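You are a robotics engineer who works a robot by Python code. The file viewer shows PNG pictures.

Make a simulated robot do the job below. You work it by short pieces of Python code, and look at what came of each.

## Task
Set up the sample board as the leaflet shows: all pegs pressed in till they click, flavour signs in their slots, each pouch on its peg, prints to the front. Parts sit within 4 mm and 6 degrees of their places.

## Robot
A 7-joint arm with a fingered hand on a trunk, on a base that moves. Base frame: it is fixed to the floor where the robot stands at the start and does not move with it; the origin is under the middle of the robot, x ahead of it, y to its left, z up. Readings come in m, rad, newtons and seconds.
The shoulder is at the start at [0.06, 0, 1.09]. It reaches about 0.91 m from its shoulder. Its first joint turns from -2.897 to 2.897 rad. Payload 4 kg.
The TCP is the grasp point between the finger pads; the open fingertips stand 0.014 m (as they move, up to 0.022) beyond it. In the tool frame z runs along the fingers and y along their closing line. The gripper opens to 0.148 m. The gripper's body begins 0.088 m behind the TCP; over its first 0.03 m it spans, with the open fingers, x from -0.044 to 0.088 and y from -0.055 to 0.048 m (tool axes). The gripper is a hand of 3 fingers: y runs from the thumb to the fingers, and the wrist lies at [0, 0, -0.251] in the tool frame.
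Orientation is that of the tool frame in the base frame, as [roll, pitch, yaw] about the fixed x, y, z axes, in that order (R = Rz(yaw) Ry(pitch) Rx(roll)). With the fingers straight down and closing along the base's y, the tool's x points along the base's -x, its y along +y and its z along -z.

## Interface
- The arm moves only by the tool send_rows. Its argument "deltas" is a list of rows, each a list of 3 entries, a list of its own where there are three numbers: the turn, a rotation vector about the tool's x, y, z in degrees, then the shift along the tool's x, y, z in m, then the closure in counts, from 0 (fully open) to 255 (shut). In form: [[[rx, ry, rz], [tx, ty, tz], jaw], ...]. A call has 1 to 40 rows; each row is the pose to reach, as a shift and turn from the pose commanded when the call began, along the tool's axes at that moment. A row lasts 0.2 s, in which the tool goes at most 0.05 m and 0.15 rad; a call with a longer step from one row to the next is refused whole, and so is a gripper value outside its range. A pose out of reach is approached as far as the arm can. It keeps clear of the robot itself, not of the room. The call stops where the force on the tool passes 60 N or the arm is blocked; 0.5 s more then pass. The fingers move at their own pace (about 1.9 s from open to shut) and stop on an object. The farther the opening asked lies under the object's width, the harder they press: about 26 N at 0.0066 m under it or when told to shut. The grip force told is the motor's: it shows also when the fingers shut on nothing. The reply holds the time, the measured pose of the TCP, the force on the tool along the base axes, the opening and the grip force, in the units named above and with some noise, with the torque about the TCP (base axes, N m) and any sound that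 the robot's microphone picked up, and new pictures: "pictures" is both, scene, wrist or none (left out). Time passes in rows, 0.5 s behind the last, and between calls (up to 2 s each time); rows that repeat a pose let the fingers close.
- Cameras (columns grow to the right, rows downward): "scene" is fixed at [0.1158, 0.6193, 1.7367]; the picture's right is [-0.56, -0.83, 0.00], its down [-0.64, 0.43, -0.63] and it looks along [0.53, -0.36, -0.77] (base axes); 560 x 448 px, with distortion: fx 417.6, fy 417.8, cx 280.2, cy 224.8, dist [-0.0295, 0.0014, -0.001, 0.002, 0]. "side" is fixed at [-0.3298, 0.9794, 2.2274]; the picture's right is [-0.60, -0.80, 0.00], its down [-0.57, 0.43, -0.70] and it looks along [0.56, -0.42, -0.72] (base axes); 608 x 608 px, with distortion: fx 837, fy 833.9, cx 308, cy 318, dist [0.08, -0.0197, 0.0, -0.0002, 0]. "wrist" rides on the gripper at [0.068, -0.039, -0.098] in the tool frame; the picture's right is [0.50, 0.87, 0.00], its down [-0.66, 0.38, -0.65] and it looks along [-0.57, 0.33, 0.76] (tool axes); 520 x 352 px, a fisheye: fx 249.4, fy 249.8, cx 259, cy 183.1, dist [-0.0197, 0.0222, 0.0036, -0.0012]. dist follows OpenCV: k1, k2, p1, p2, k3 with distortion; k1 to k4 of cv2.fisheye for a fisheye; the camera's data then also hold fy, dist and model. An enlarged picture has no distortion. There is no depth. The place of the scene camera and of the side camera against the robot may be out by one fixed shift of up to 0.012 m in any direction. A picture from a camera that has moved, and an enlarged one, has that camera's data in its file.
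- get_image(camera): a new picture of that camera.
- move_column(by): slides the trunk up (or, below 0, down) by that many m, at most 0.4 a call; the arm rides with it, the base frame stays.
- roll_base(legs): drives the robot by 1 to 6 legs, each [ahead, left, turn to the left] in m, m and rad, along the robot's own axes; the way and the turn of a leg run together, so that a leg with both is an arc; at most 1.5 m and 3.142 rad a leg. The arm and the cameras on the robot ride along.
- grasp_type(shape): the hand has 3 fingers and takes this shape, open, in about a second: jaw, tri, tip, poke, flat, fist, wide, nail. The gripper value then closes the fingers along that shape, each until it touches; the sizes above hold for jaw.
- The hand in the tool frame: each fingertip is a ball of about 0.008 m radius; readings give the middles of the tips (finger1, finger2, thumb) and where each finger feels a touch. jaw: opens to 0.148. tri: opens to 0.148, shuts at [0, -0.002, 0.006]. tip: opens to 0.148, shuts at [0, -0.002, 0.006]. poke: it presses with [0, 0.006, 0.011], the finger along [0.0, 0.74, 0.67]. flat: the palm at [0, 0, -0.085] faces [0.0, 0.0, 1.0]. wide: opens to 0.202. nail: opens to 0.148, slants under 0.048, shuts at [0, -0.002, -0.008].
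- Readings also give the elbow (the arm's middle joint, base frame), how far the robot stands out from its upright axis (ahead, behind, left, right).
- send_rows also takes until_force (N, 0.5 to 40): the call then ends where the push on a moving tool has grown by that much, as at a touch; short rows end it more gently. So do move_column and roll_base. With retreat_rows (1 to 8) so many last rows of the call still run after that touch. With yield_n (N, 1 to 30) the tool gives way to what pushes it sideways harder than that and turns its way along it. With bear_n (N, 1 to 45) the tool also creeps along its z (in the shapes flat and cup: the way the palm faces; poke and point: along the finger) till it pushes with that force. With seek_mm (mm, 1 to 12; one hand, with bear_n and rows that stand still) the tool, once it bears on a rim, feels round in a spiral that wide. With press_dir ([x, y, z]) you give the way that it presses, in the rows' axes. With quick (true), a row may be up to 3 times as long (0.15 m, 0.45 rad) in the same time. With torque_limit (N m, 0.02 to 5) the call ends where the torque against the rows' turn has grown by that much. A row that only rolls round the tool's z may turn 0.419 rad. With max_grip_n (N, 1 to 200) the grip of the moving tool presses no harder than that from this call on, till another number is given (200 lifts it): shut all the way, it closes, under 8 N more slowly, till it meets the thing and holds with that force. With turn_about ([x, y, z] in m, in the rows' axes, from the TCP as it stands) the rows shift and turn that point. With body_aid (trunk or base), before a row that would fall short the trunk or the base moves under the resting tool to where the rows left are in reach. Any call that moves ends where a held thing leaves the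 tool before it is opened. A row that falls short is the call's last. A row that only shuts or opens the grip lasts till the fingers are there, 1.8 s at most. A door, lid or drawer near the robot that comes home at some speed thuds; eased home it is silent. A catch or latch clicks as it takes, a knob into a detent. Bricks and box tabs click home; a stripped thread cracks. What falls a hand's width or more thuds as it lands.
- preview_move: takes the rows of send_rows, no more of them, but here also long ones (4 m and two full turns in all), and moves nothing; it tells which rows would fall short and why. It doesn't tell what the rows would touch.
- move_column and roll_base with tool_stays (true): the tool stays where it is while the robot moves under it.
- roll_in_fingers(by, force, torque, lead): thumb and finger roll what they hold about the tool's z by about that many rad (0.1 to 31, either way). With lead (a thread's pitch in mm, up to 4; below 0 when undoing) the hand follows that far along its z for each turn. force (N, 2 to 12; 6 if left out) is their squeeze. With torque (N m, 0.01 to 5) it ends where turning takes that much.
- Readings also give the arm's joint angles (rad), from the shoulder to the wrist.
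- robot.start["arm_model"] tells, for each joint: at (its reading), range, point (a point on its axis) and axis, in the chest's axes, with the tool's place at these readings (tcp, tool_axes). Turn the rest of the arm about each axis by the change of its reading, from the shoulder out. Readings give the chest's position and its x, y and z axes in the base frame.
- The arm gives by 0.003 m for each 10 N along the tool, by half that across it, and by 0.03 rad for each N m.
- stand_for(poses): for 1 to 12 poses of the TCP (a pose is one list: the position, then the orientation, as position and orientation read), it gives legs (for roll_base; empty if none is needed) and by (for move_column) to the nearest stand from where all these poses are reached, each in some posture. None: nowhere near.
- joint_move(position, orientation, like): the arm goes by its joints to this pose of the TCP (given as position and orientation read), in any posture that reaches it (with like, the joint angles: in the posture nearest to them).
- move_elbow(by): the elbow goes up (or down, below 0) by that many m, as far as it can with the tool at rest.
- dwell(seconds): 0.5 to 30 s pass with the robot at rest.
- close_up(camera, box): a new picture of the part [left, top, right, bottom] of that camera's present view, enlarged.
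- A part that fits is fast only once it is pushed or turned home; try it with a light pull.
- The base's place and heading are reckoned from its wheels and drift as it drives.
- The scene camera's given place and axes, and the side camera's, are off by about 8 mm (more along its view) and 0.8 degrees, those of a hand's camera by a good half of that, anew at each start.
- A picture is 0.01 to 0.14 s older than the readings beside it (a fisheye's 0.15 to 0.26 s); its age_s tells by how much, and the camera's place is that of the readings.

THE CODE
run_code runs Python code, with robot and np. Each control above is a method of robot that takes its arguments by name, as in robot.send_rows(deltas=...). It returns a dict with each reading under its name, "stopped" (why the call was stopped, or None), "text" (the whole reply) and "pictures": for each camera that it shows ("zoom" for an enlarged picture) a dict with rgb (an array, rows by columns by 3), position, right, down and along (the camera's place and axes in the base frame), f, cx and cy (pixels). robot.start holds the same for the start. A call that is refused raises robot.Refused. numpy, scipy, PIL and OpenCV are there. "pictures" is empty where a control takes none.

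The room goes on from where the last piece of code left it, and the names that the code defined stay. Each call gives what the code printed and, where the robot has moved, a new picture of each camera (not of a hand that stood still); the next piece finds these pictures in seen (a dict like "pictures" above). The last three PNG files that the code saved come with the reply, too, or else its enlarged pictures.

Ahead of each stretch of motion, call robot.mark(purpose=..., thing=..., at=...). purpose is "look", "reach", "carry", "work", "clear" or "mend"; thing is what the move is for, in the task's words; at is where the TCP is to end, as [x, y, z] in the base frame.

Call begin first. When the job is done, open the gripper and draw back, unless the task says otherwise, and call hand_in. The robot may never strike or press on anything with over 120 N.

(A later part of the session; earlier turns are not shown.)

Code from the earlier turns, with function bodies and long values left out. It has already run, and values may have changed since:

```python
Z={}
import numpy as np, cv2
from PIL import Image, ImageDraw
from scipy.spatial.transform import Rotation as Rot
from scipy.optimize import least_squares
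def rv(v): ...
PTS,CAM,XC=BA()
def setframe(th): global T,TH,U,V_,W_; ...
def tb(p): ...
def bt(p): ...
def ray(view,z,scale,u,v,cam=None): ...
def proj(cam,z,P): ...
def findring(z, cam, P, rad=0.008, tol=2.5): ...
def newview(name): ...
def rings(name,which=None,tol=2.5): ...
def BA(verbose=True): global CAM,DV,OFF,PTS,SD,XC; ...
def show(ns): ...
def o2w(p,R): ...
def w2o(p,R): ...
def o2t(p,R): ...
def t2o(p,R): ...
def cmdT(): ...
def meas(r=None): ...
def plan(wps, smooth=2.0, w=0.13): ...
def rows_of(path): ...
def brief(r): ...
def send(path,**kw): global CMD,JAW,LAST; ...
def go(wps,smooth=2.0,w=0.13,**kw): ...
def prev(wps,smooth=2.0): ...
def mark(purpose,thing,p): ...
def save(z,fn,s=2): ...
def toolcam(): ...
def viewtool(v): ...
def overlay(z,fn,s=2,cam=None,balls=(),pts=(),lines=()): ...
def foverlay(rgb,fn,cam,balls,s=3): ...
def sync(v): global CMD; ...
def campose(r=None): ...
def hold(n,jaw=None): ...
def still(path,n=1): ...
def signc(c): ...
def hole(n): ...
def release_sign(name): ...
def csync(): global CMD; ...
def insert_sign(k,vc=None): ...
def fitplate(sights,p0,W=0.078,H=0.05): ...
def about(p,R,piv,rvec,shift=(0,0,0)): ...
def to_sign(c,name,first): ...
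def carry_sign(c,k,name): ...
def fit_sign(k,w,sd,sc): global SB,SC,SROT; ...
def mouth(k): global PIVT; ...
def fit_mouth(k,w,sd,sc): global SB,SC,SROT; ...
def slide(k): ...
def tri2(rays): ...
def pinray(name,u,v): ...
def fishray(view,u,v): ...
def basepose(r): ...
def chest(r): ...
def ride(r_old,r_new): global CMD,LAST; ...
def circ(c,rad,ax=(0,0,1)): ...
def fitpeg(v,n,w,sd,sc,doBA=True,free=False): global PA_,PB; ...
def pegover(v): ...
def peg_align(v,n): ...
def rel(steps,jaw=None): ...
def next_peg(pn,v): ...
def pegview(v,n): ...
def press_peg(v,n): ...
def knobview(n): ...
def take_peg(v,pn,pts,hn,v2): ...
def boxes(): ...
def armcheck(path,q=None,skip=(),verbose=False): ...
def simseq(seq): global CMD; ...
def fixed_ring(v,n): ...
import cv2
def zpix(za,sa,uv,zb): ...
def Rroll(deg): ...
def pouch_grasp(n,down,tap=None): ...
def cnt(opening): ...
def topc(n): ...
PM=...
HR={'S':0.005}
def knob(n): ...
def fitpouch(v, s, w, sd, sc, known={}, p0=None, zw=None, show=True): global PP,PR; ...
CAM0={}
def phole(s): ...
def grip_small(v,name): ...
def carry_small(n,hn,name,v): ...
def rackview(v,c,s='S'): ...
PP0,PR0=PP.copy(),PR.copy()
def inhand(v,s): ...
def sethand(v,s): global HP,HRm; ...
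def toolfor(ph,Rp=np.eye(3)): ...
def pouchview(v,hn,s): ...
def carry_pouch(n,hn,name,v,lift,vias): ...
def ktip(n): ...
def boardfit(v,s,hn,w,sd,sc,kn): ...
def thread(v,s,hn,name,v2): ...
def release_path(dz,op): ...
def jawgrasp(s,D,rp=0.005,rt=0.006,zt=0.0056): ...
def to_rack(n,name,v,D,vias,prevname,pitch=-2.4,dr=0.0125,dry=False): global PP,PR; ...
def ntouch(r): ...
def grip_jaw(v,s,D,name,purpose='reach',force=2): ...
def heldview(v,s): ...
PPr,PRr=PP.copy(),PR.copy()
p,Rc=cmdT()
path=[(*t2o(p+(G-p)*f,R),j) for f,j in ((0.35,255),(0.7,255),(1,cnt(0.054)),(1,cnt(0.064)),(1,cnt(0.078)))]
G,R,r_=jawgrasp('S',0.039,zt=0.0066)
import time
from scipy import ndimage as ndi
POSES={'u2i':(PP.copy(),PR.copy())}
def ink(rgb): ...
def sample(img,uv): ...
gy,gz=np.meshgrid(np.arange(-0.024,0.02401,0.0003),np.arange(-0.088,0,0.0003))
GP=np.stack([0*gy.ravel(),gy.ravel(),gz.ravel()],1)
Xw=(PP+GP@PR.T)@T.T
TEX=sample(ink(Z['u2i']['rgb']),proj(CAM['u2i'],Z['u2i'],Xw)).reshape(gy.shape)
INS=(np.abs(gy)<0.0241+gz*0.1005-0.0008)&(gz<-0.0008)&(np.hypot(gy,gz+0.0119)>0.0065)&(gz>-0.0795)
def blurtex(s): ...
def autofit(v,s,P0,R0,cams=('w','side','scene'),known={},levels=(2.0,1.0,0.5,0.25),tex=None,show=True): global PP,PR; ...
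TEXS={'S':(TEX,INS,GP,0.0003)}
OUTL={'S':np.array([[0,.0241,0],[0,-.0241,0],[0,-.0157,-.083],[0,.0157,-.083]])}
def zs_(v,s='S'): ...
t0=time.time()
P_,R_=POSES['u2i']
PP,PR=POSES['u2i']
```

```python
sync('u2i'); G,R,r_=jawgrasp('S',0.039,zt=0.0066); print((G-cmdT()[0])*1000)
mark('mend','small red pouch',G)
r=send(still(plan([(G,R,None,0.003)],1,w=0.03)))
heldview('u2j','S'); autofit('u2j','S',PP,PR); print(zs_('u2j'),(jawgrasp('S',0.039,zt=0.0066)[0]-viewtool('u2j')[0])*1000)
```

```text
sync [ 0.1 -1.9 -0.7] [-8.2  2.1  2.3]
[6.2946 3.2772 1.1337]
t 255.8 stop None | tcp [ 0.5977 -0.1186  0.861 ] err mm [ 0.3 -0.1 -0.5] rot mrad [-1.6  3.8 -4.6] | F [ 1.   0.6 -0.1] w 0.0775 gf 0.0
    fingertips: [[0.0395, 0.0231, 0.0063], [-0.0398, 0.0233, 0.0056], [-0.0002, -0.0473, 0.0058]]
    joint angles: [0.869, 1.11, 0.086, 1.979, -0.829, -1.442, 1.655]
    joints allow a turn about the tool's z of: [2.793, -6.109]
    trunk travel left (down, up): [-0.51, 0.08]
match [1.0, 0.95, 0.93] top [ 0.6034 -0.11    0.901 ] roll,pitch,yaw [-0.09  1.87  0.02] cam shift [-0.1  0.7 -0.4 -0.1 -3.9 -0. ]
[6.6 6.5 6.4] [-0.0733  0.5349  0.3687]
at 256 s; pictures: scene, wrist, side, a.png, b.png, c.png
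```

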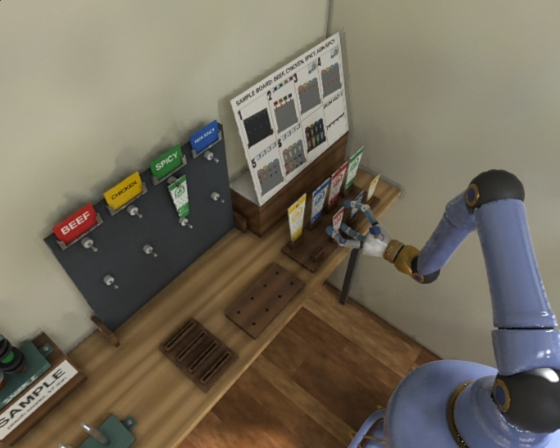

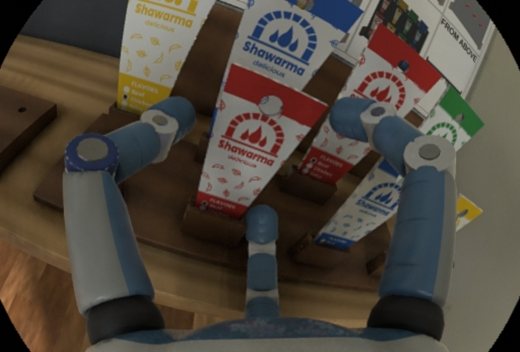

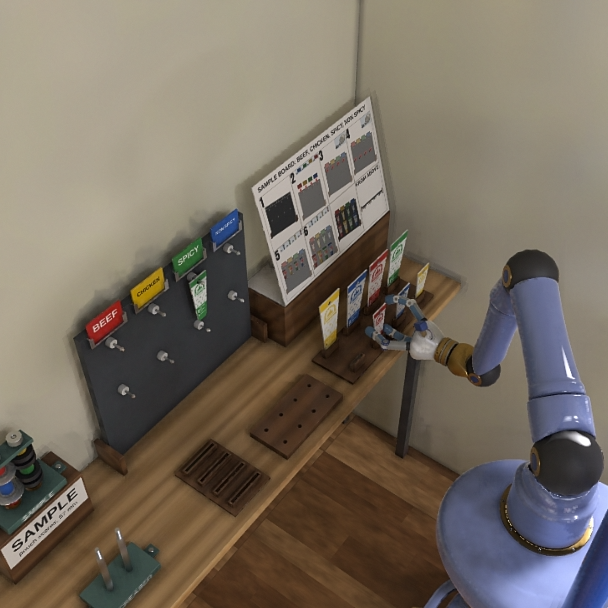

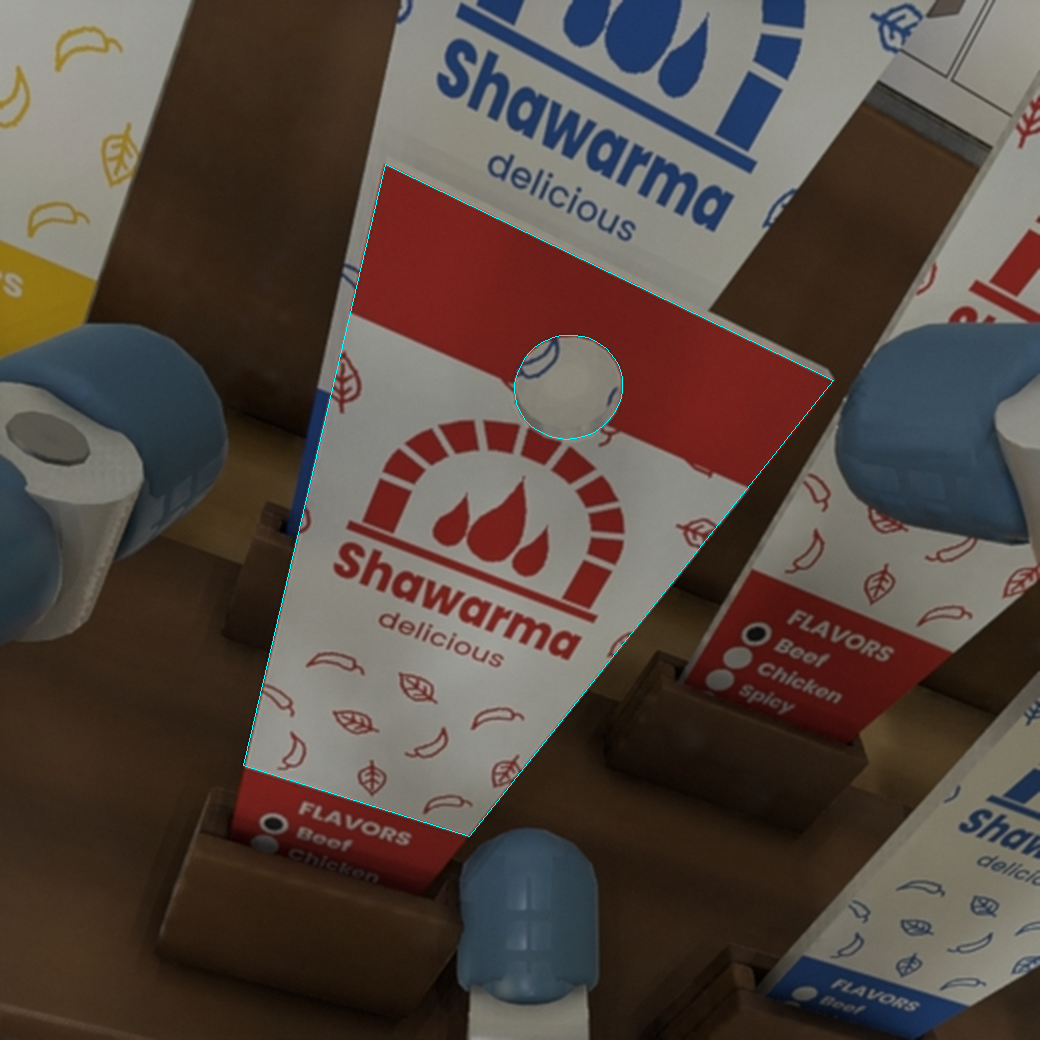

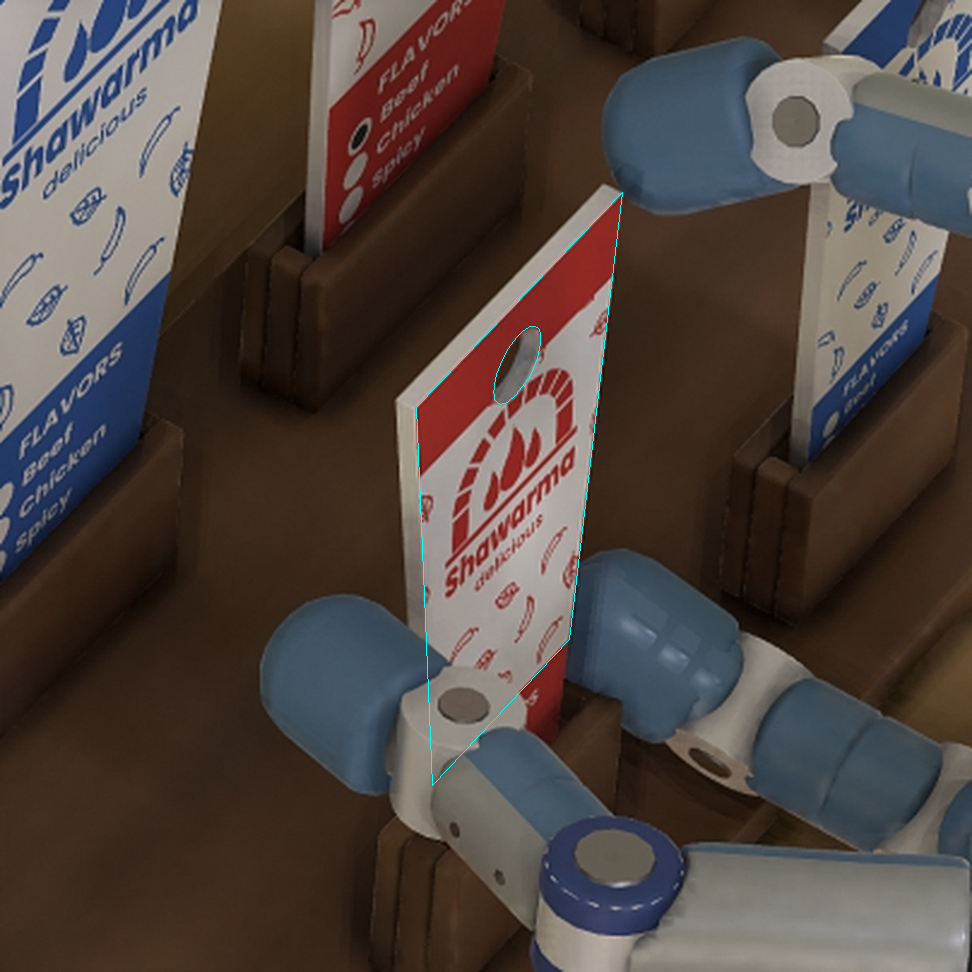

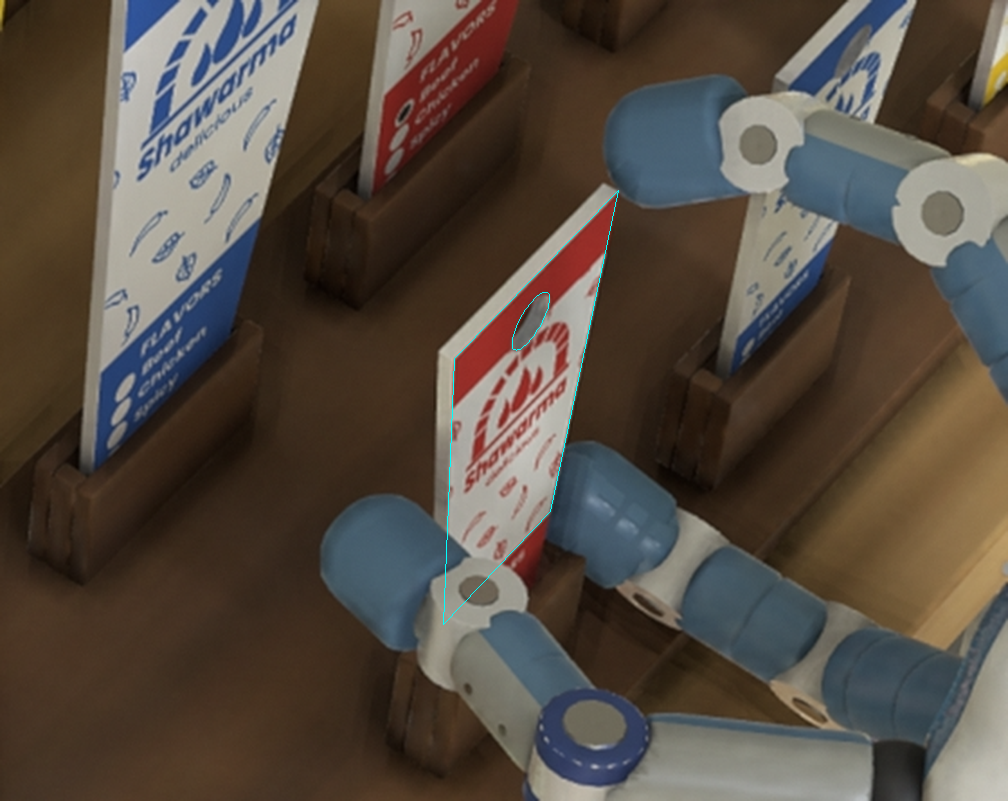

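```python
r=send(hold(2,255),max_grip_n=2)
heldview('u2k','S'); autofit('u2k','S',PP,PR); print(zs_('u2k'))
```

```text
t 257.4 stop None | tcp [ 0.5975 -0.1185  0.8608] err mm [ 0.1 -0.  -0.7] rot mrad [-0.8  4.7 -3.5] | F [0.1 0.1 0.2] w 0.0547 gf 1.9
    mean force: [0.23, 0.01, 0.02]
    fingertips: [[0.0289, 0.017, 0.0051], [-0.0277, 0.0164, 0.005], [-0.0001, -0.0344, 0.0063]]
    touch: [[0.0295, 0.0111, 0.0052], [-0.0281, 0.0097, 0.0046], [0.0012, -0.0291, 0.0045]]
    joint angles: [0.869, 1.11, 0.086, 1.981, -0.829, -1.442, 1.656]
    joints allow a turn about the tool's z of: [2.793, -6.109]
    trunk travel left (down, up): [-0.51, 0.08]
match [1.0, 0.94, 0.91] top [ 0.6034 -0.11    0.9021] roll,pitch,yaw [-0.06  2.24 -0.45] cam shift [-0.5  0.4 -0.6 -1.  -0.2  0.1]
[6.7 6.5 6.8]
at 257 s; pictures: scene, wrist, side, a.png, b.png, c.png
```

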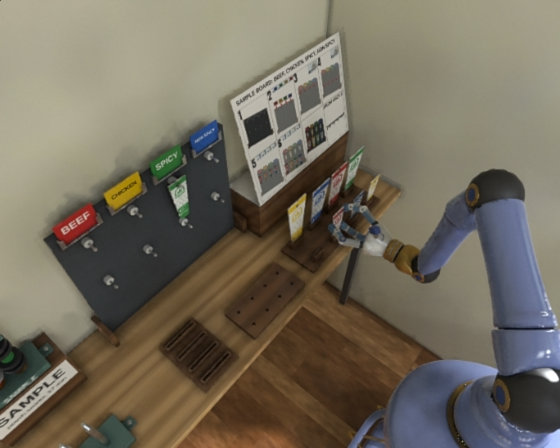

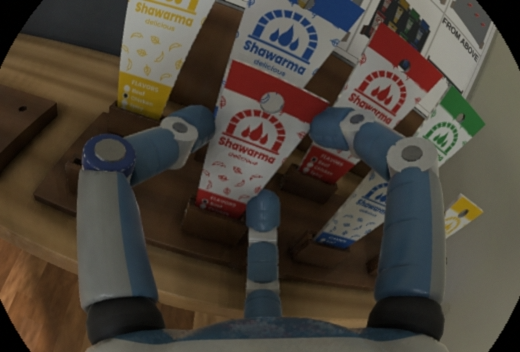

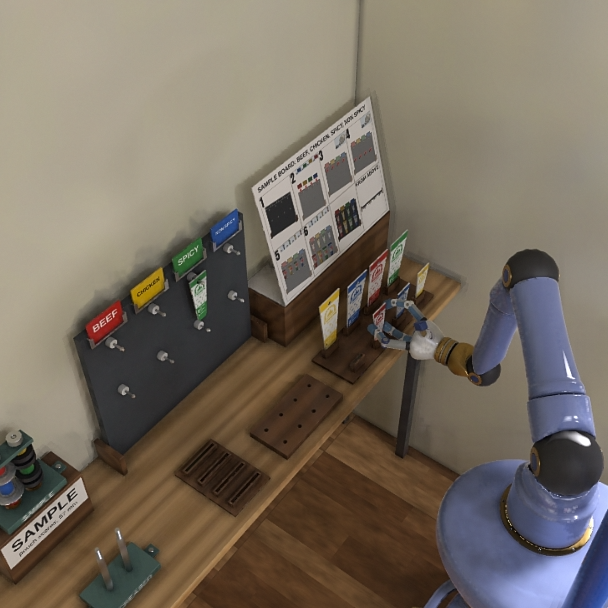

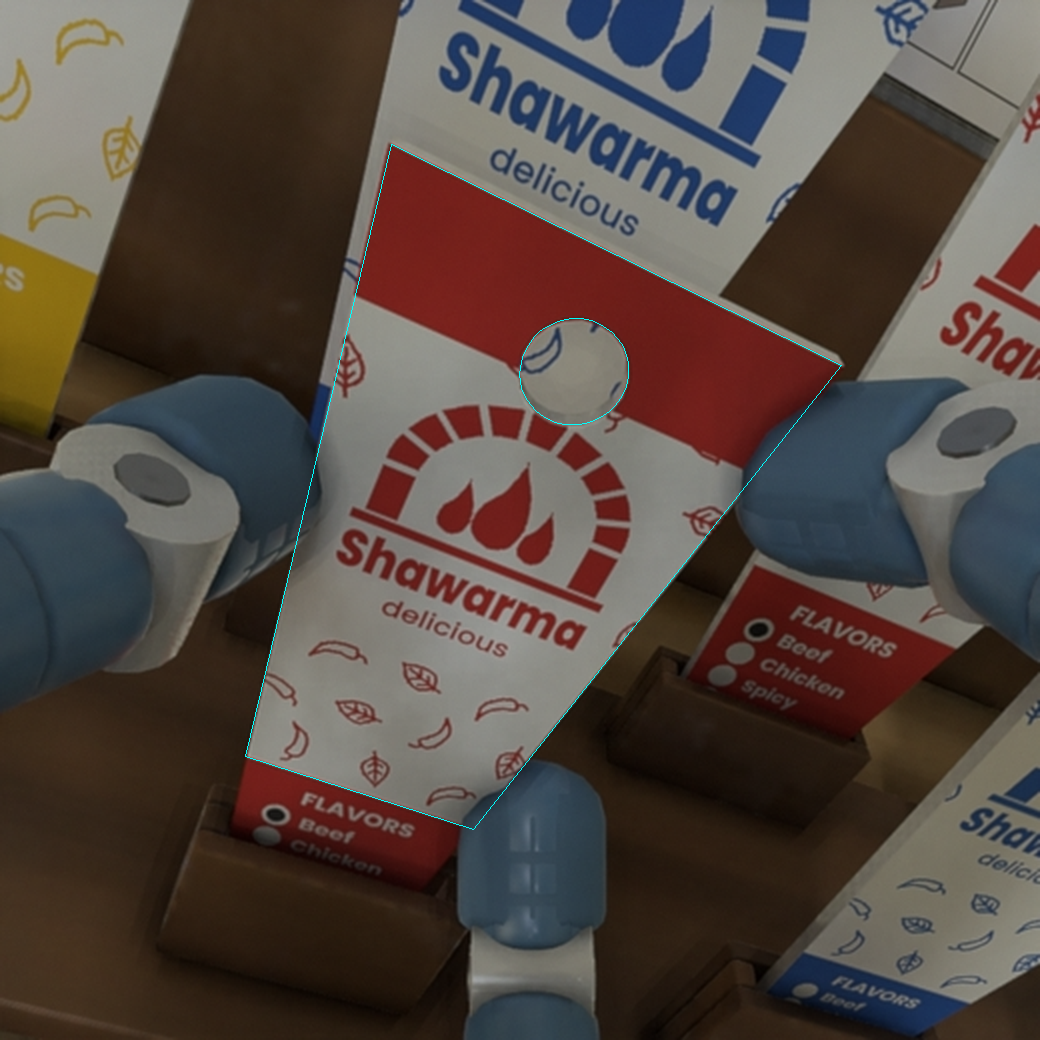

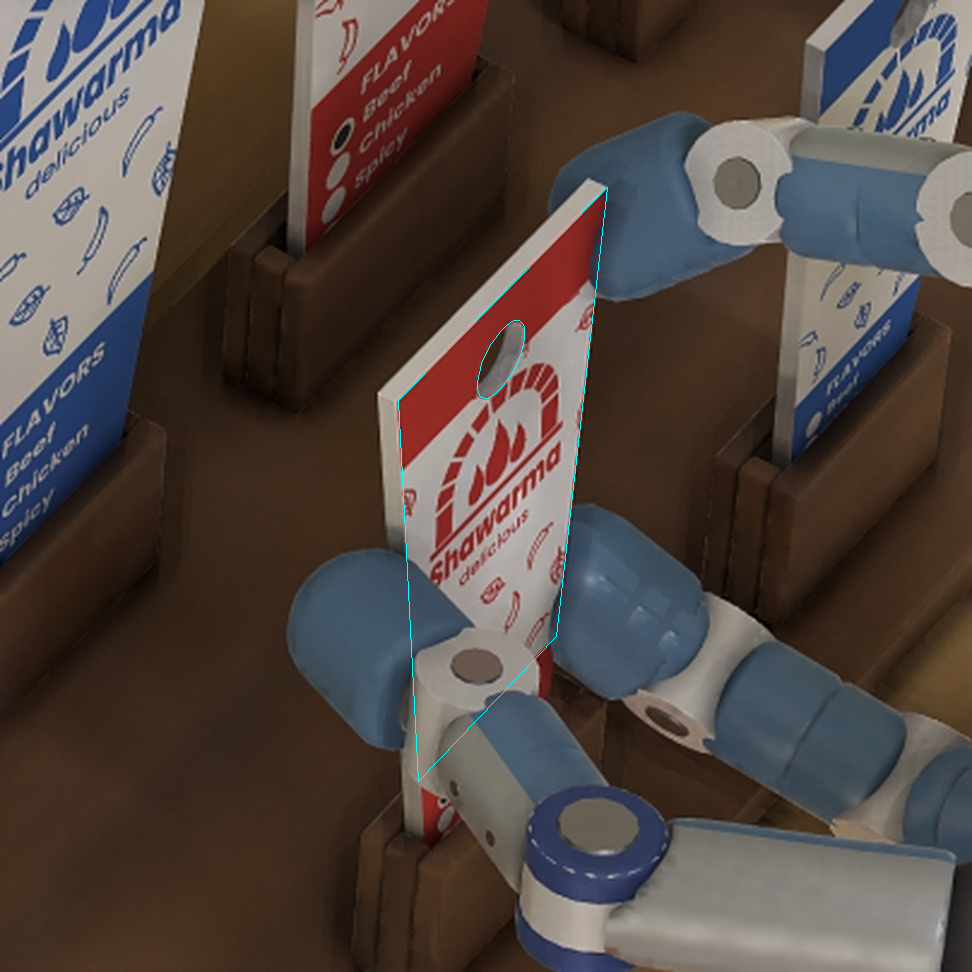

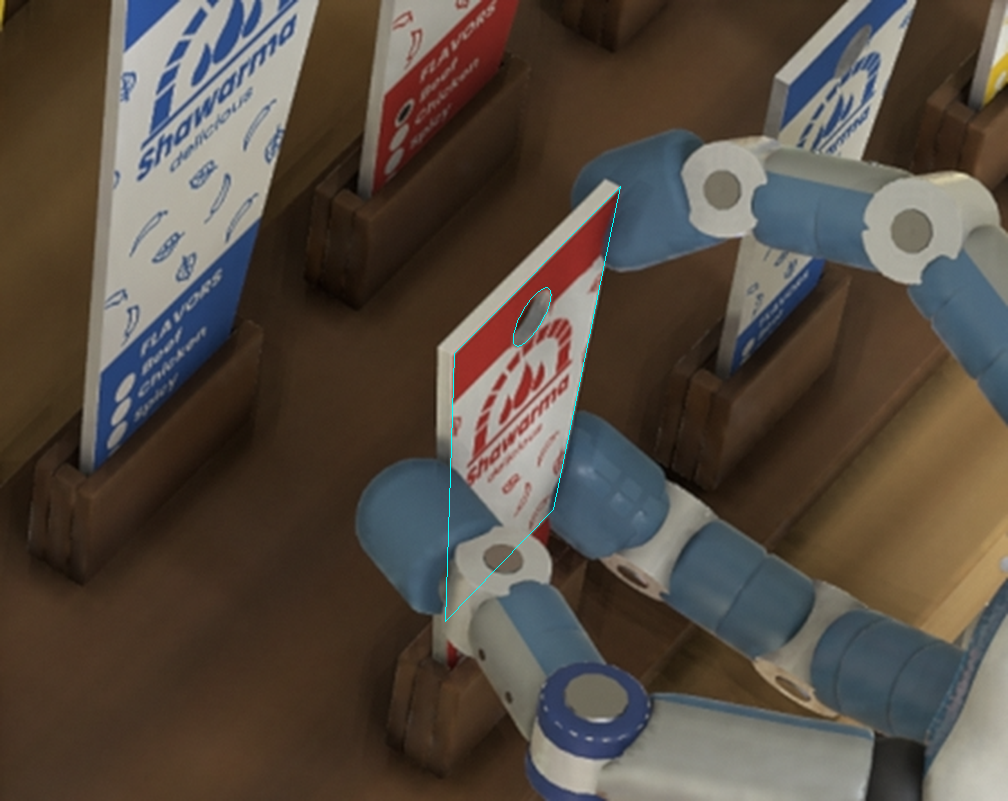

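```python
p,R=cmdT(); mark('carry','small red pouch',hole('ht0')+[-0.026,-0.008,-0.03])
r=send(plan([(p+PR[:,2]*0.010+[-0.0007,0,0],None,None,0.003)],1))
heldview('u2l','S'); autofit('u2l','S',PP+PR[:,2]*0.011,PR); print(zs_('u2l'))
```

```text
t 258.8 stop None | tcp [ 0.598  -0.1172  0.8715] err mm [1.  1.2 0. ] rot mrad [ 0.   5.3 -4.5] | F [-0.4 -0.6 -0.1] w 0.0544 gf 2.2
    fingertips: [[0.0289, 0.017, 0.0051], [-0.0277, 0.0164, 0.005], [-0.0001, -0.0344, 0.0063]]
    touch: [[0.0286, 0.0109, 0.0049], [-0.0288, 0.0101, 0.0051], [0.0007, -0.0308, 0.005]]
    joint angles: [0.871, 1.079, 0.089, 1.998, -0.829, -1.431, 1.663]
    joints allow a turn about the tool's z of: [2.967, -6.109]
    trunk travel left (down, up): [-0.51, 0.08]
match [1.0, 0.94, 0.91] top [ 0.6033 -0.1098  0.9127] roll,pitch,yaw [-0.22  2.05 -0.46] cam shift [-0.1 -1.9 -1.  -0.7 -1.   0.2]
[6.1 6.1 6.4]
at 259 s; pictures: scene, wrist, side, a.png, b.png, c.png
```

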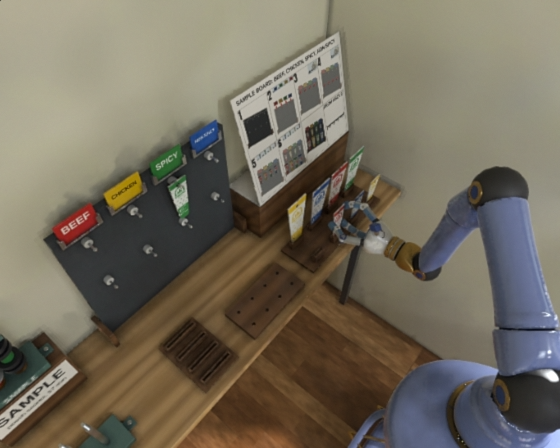

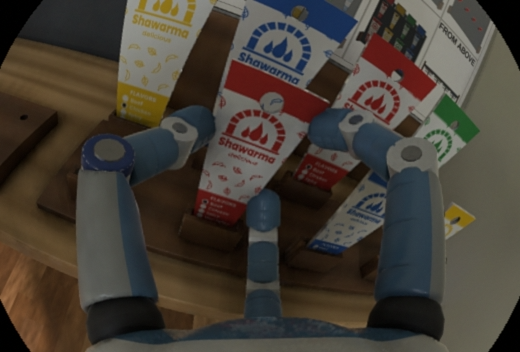

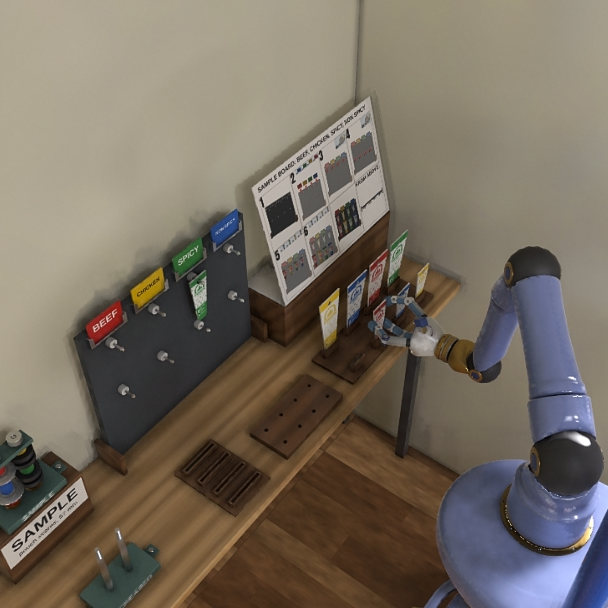

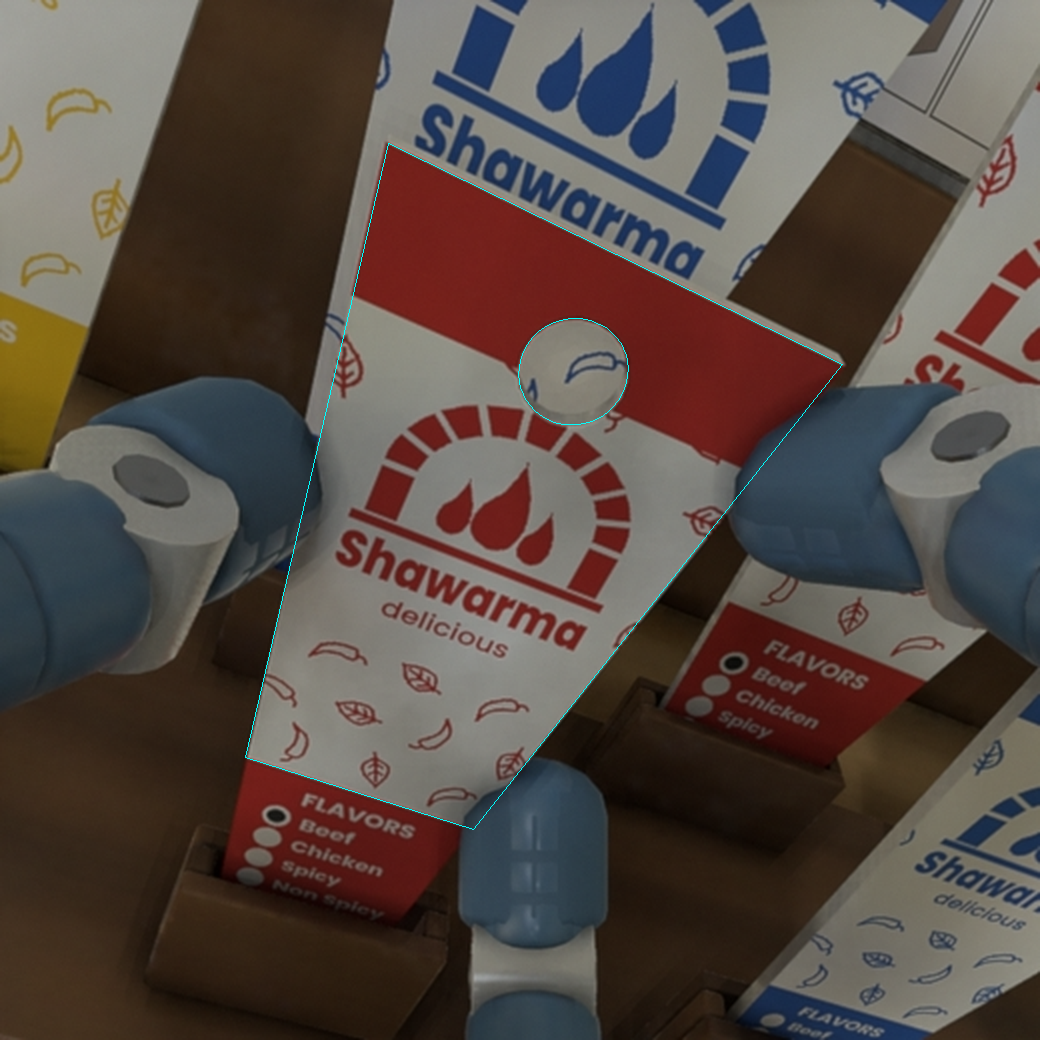

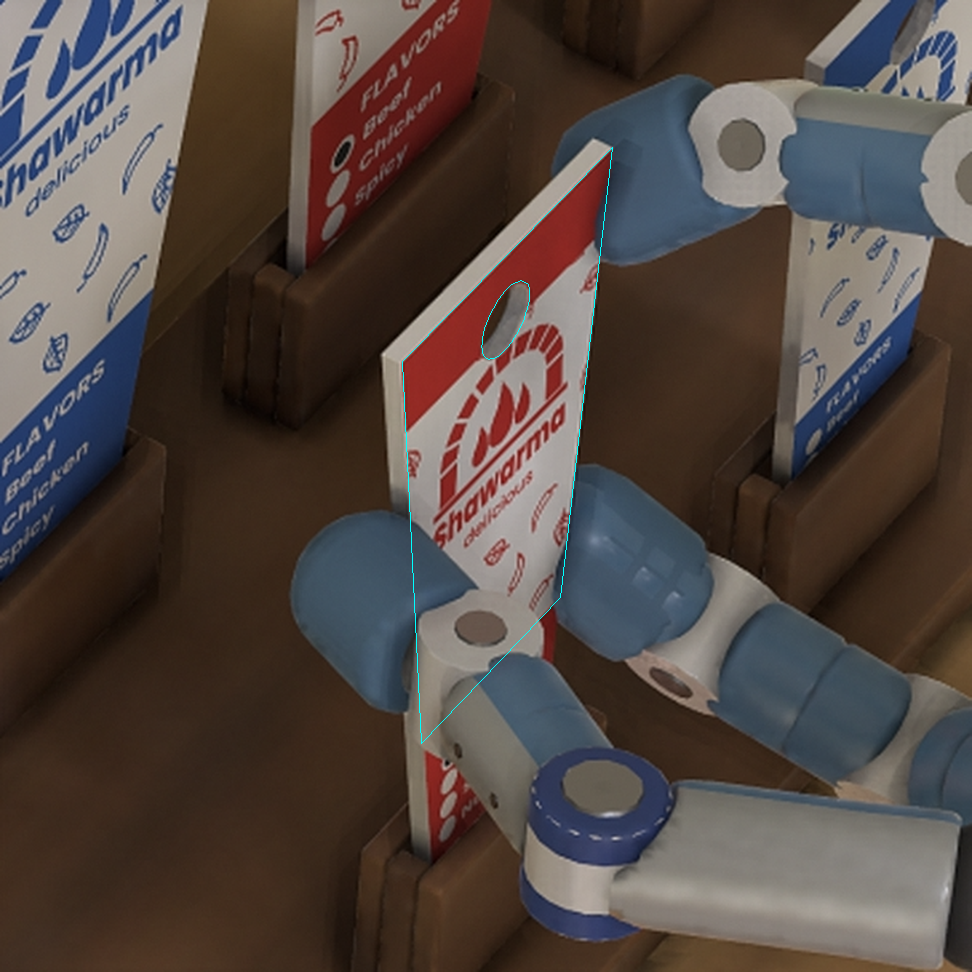

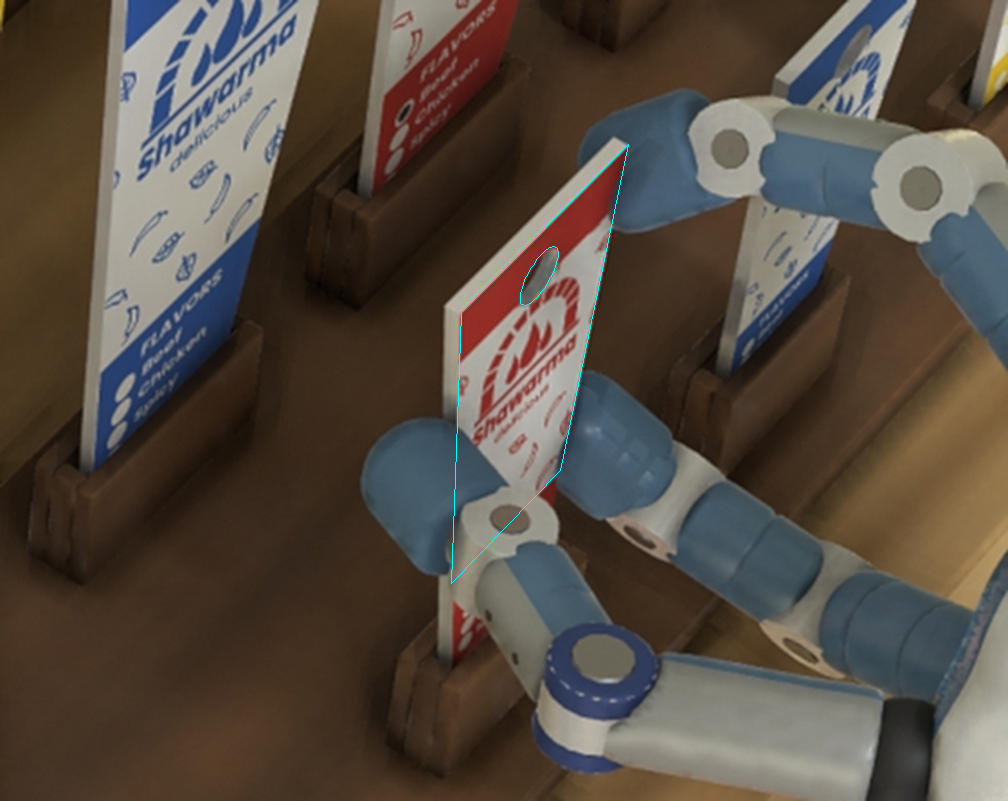

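```python
def bfit(v,s,hn,d=0.049,dz=0,known={}):
    P0=hole(hn)+[-d,0,dz]-(np.array(PM[s]['h'])+[0.0015,0,0])
    kn={k:((ktip(k[1:]) if k[0]=='t' else knob(k[1:])),(Z[v],2,*uv)) for k,uv in known.items()}
    q=autofit(v,s,P0,np.eye(3),known=kn); print('seat',zs_(v,s),'hole from peg foot mm',np.round((phole(s)-hole(hn))*1000,2))
    return q
sethand('u2l','S'); print(HP)
r=carry_pouch('Sr','ht0','small red pouch','v2',0.02,[(0.608,0.03,0.975)])
if r and not r['stopped']: bfit('v2','S','ht0')
```

```text
[ 0.0282 -0.0115  0.0062]
ik err 0.0002 q end [-0.1   0.96  0.66  1.49  0.49 -1.1   0.84] closest [('Sb', np.float64(0.011)), ('Lb', np.float64(0.053)), ('Ly', np.float64(0.059)), ('Lr', np.float64(0.064))]
t 264.4 stop None | tcp [0.8038 0.4143 1.071 ] err mm [ 3.1 -0.3  0.4] rot mrad [ 3.1  3.  -4.3] | F [ 0.4  0.1 -0.3] w 0.0528 gf 1.5
    fingertips: [[0.0279, 0.0174, 0.0053], [-0.0272, 0.0163, 0.005], [-0.0001, -0.0344, 0.0063]]
    touch: [[0.0288, 0.0106, 0.0057], [-0.027, 0.0097, 0.005], [0.0003, -0.0292, 0.0059]]
    joint angles: [-0.115, 0.963, 0.644, 1.473, 0.506, -1.084, 0.846]
    joints allow a turn about the tool's z of: [3.316, -6.283]
    trunk travel left (down, up): [-0.51, 0.08]
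match [1.0, 0.99, 0.99] top [0.809  0.4229 1.113 ] roll,pitch,yaw [ 0.85  0.18 -1.15] cam shift [-1.3 -0.  -1.1 -0.6 -2.3  0.7]
seat [6.1 6.  7.2] hole from peg foot mm [-45.42  -0.21   1.18]
at 264 s; pictures: scene, wrist, side, a.png, b.png, c.png
```

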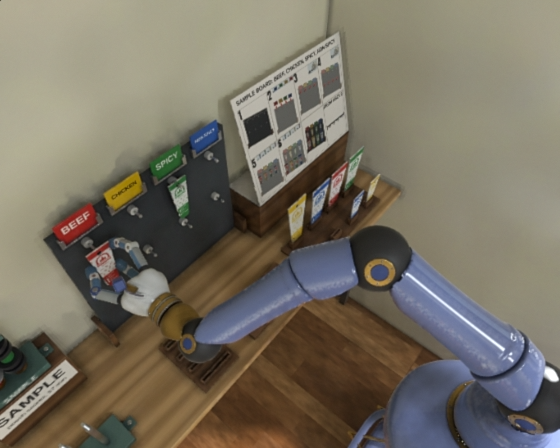

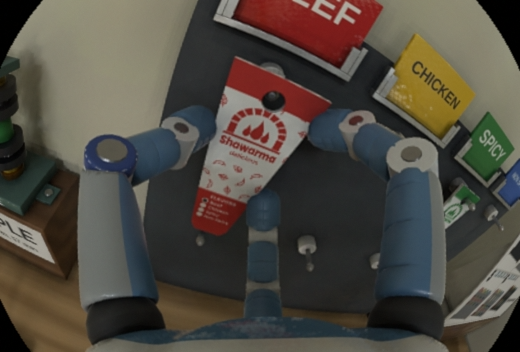

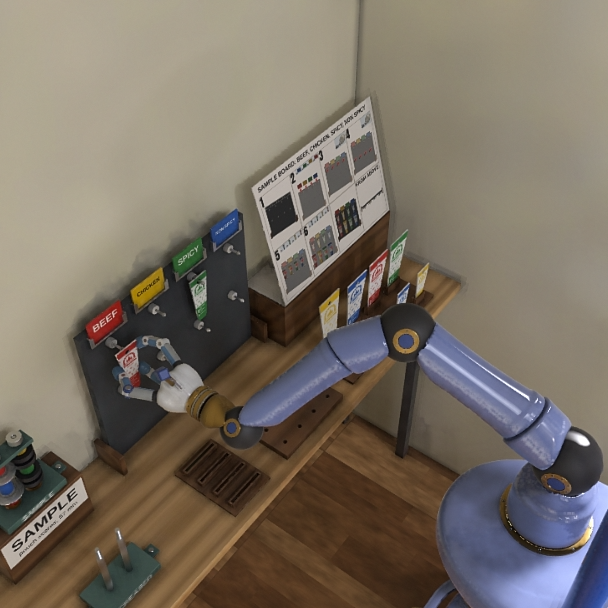

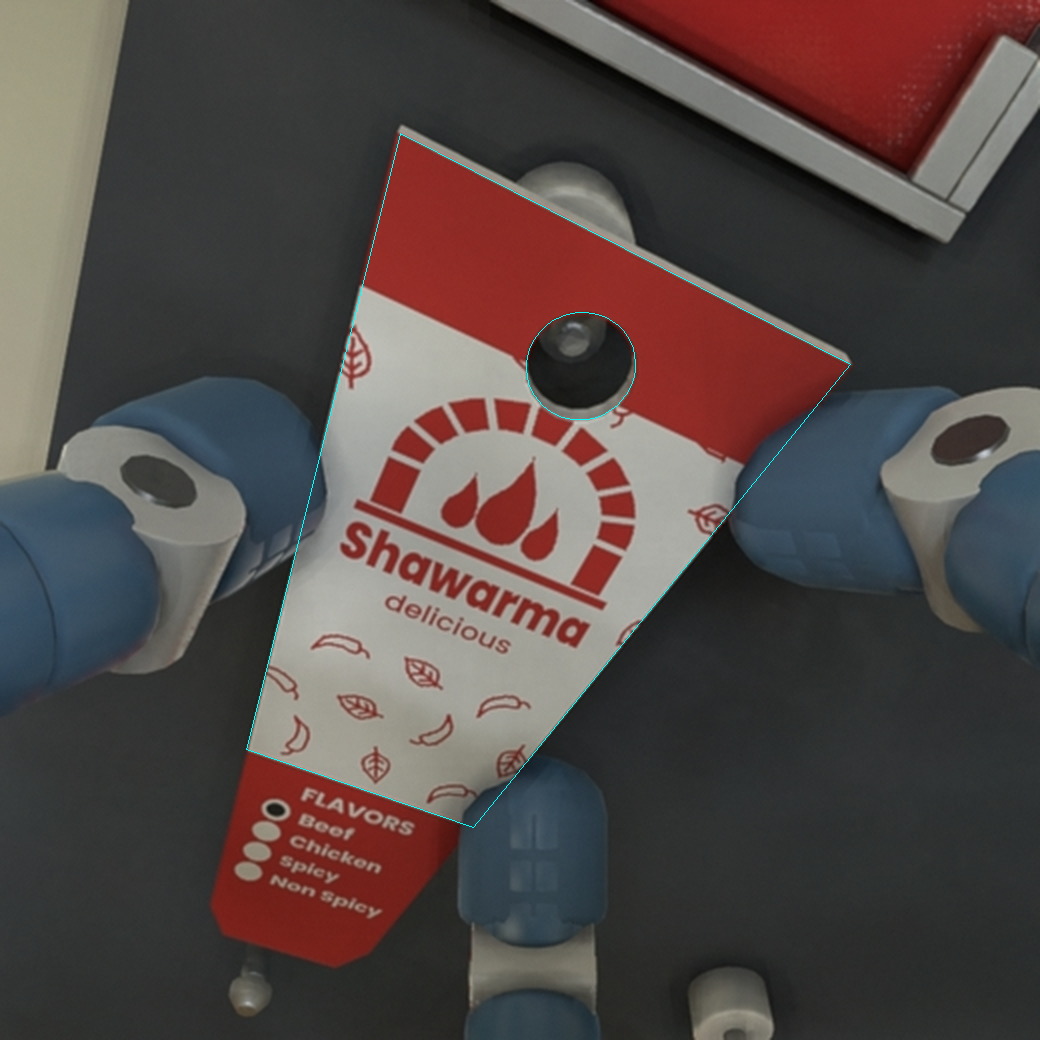

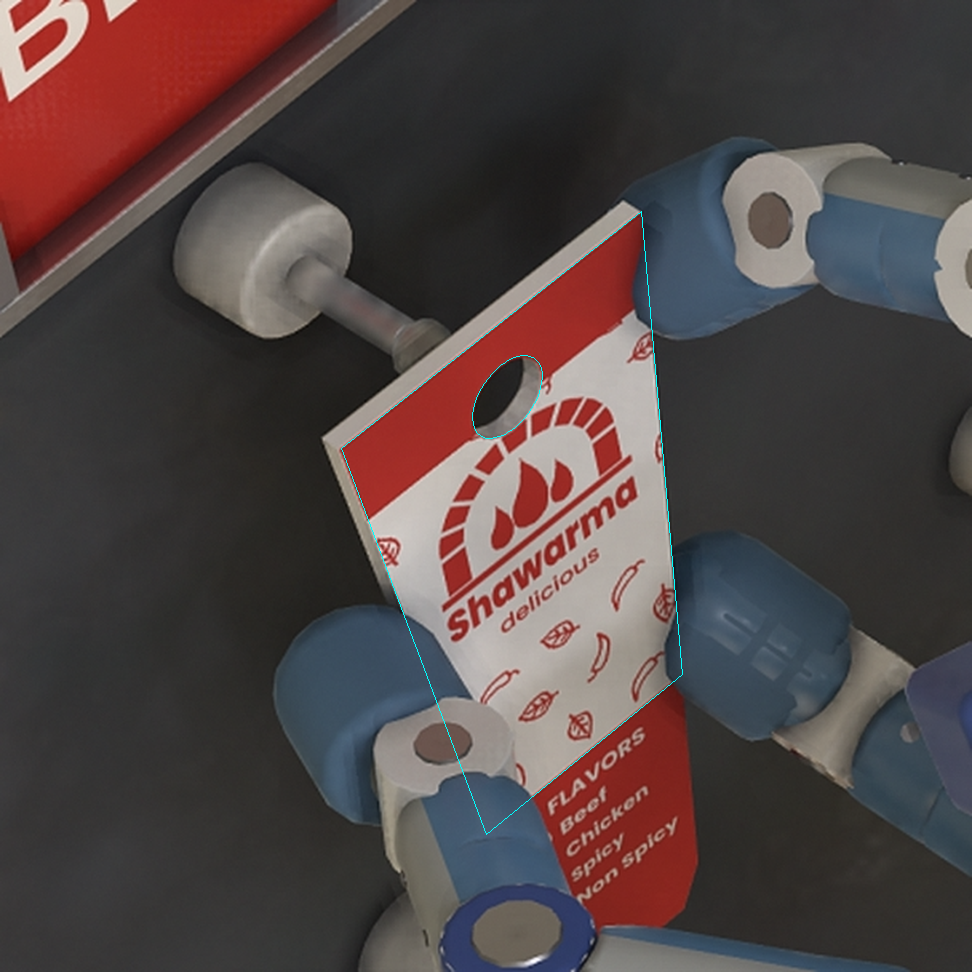

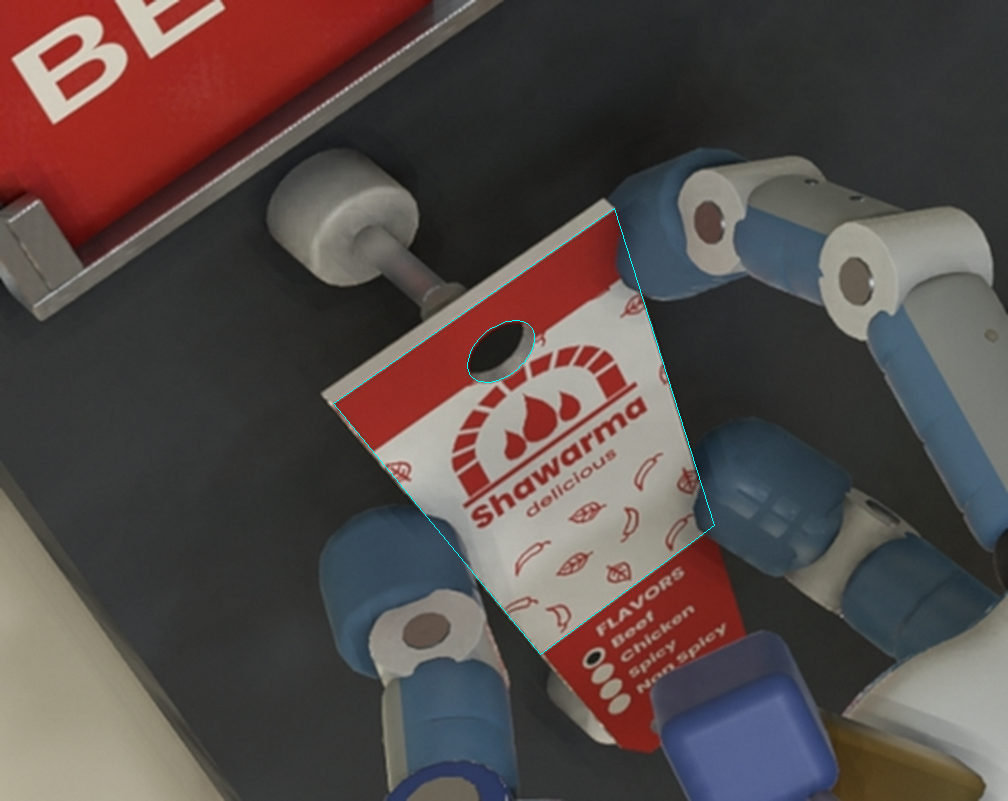

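```python
bfit('v2','S','ht0',d=0.0455,dz=0.001,known=dict(tht0=(573,340),khb0=(250,994)))
r=thread('v2','S','ht0','small red pouch','v2b')
if r and not r['stopped']: bfit('v2b','S','ht0',d=0.021,dz=-0.002)
```

```text
match [1.0, 0.99, 0.99] top [0.8091 0.4229 1.1129] roll,pitch,yaw [ 0.84  0.18 -1.15] cam shift [-1.2 -0.  -1.1 -0.9 -2.2  0.7]
seat [6.  5.9 7.1] hole from peg foot mm [-45.4   -0.21   1.15]
sync [3.1 0.4 0.5] [ 2.2 -0.1 -3.2]
t 266.7 stop None | tcp [0.8287 0.4142 1.0685] err mm [ 0.1 -0.5  1. ] rot mrad [-1.4  3.6  3.7] | F [-0.7 -1.   0.6] w 0.0528 gf 1.8
    fingertips: [[0.0279, 0.0174, 0.0053], [-0.0272, 0.0163, 0.005], [-0.0001, -0.0344, 0.0063]]
    touch: [[0.0298, 0.0117, 0.0053], [-0.0267, 0.0099, 0.0051], [0.0007, -0.0286, 0.0058]]
    joint angles: [-0.117, 1.011, 0.623, 1.374, 0.471, -1.005, 0.829]
    joints allow a turn about the tool's z of: [3.491, -6.283]
    trunk travel left (down, up): [-0.51, 0.08]
match [1.0, 0.97, 0.98] top [0.8337 0.4224 1.1097] roll,pitch,yaw [-0.    0.04  0.06] cam shift [-0.6  0.2 -1.3  0.1 -2.5  0.3]
seat [6.  5.9 7.2] hole from peg foot mm [-20.7   -0.85  -2.08]
at 267 s; pictures: scene, wrist, side, a.png, b.png, c.png
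```

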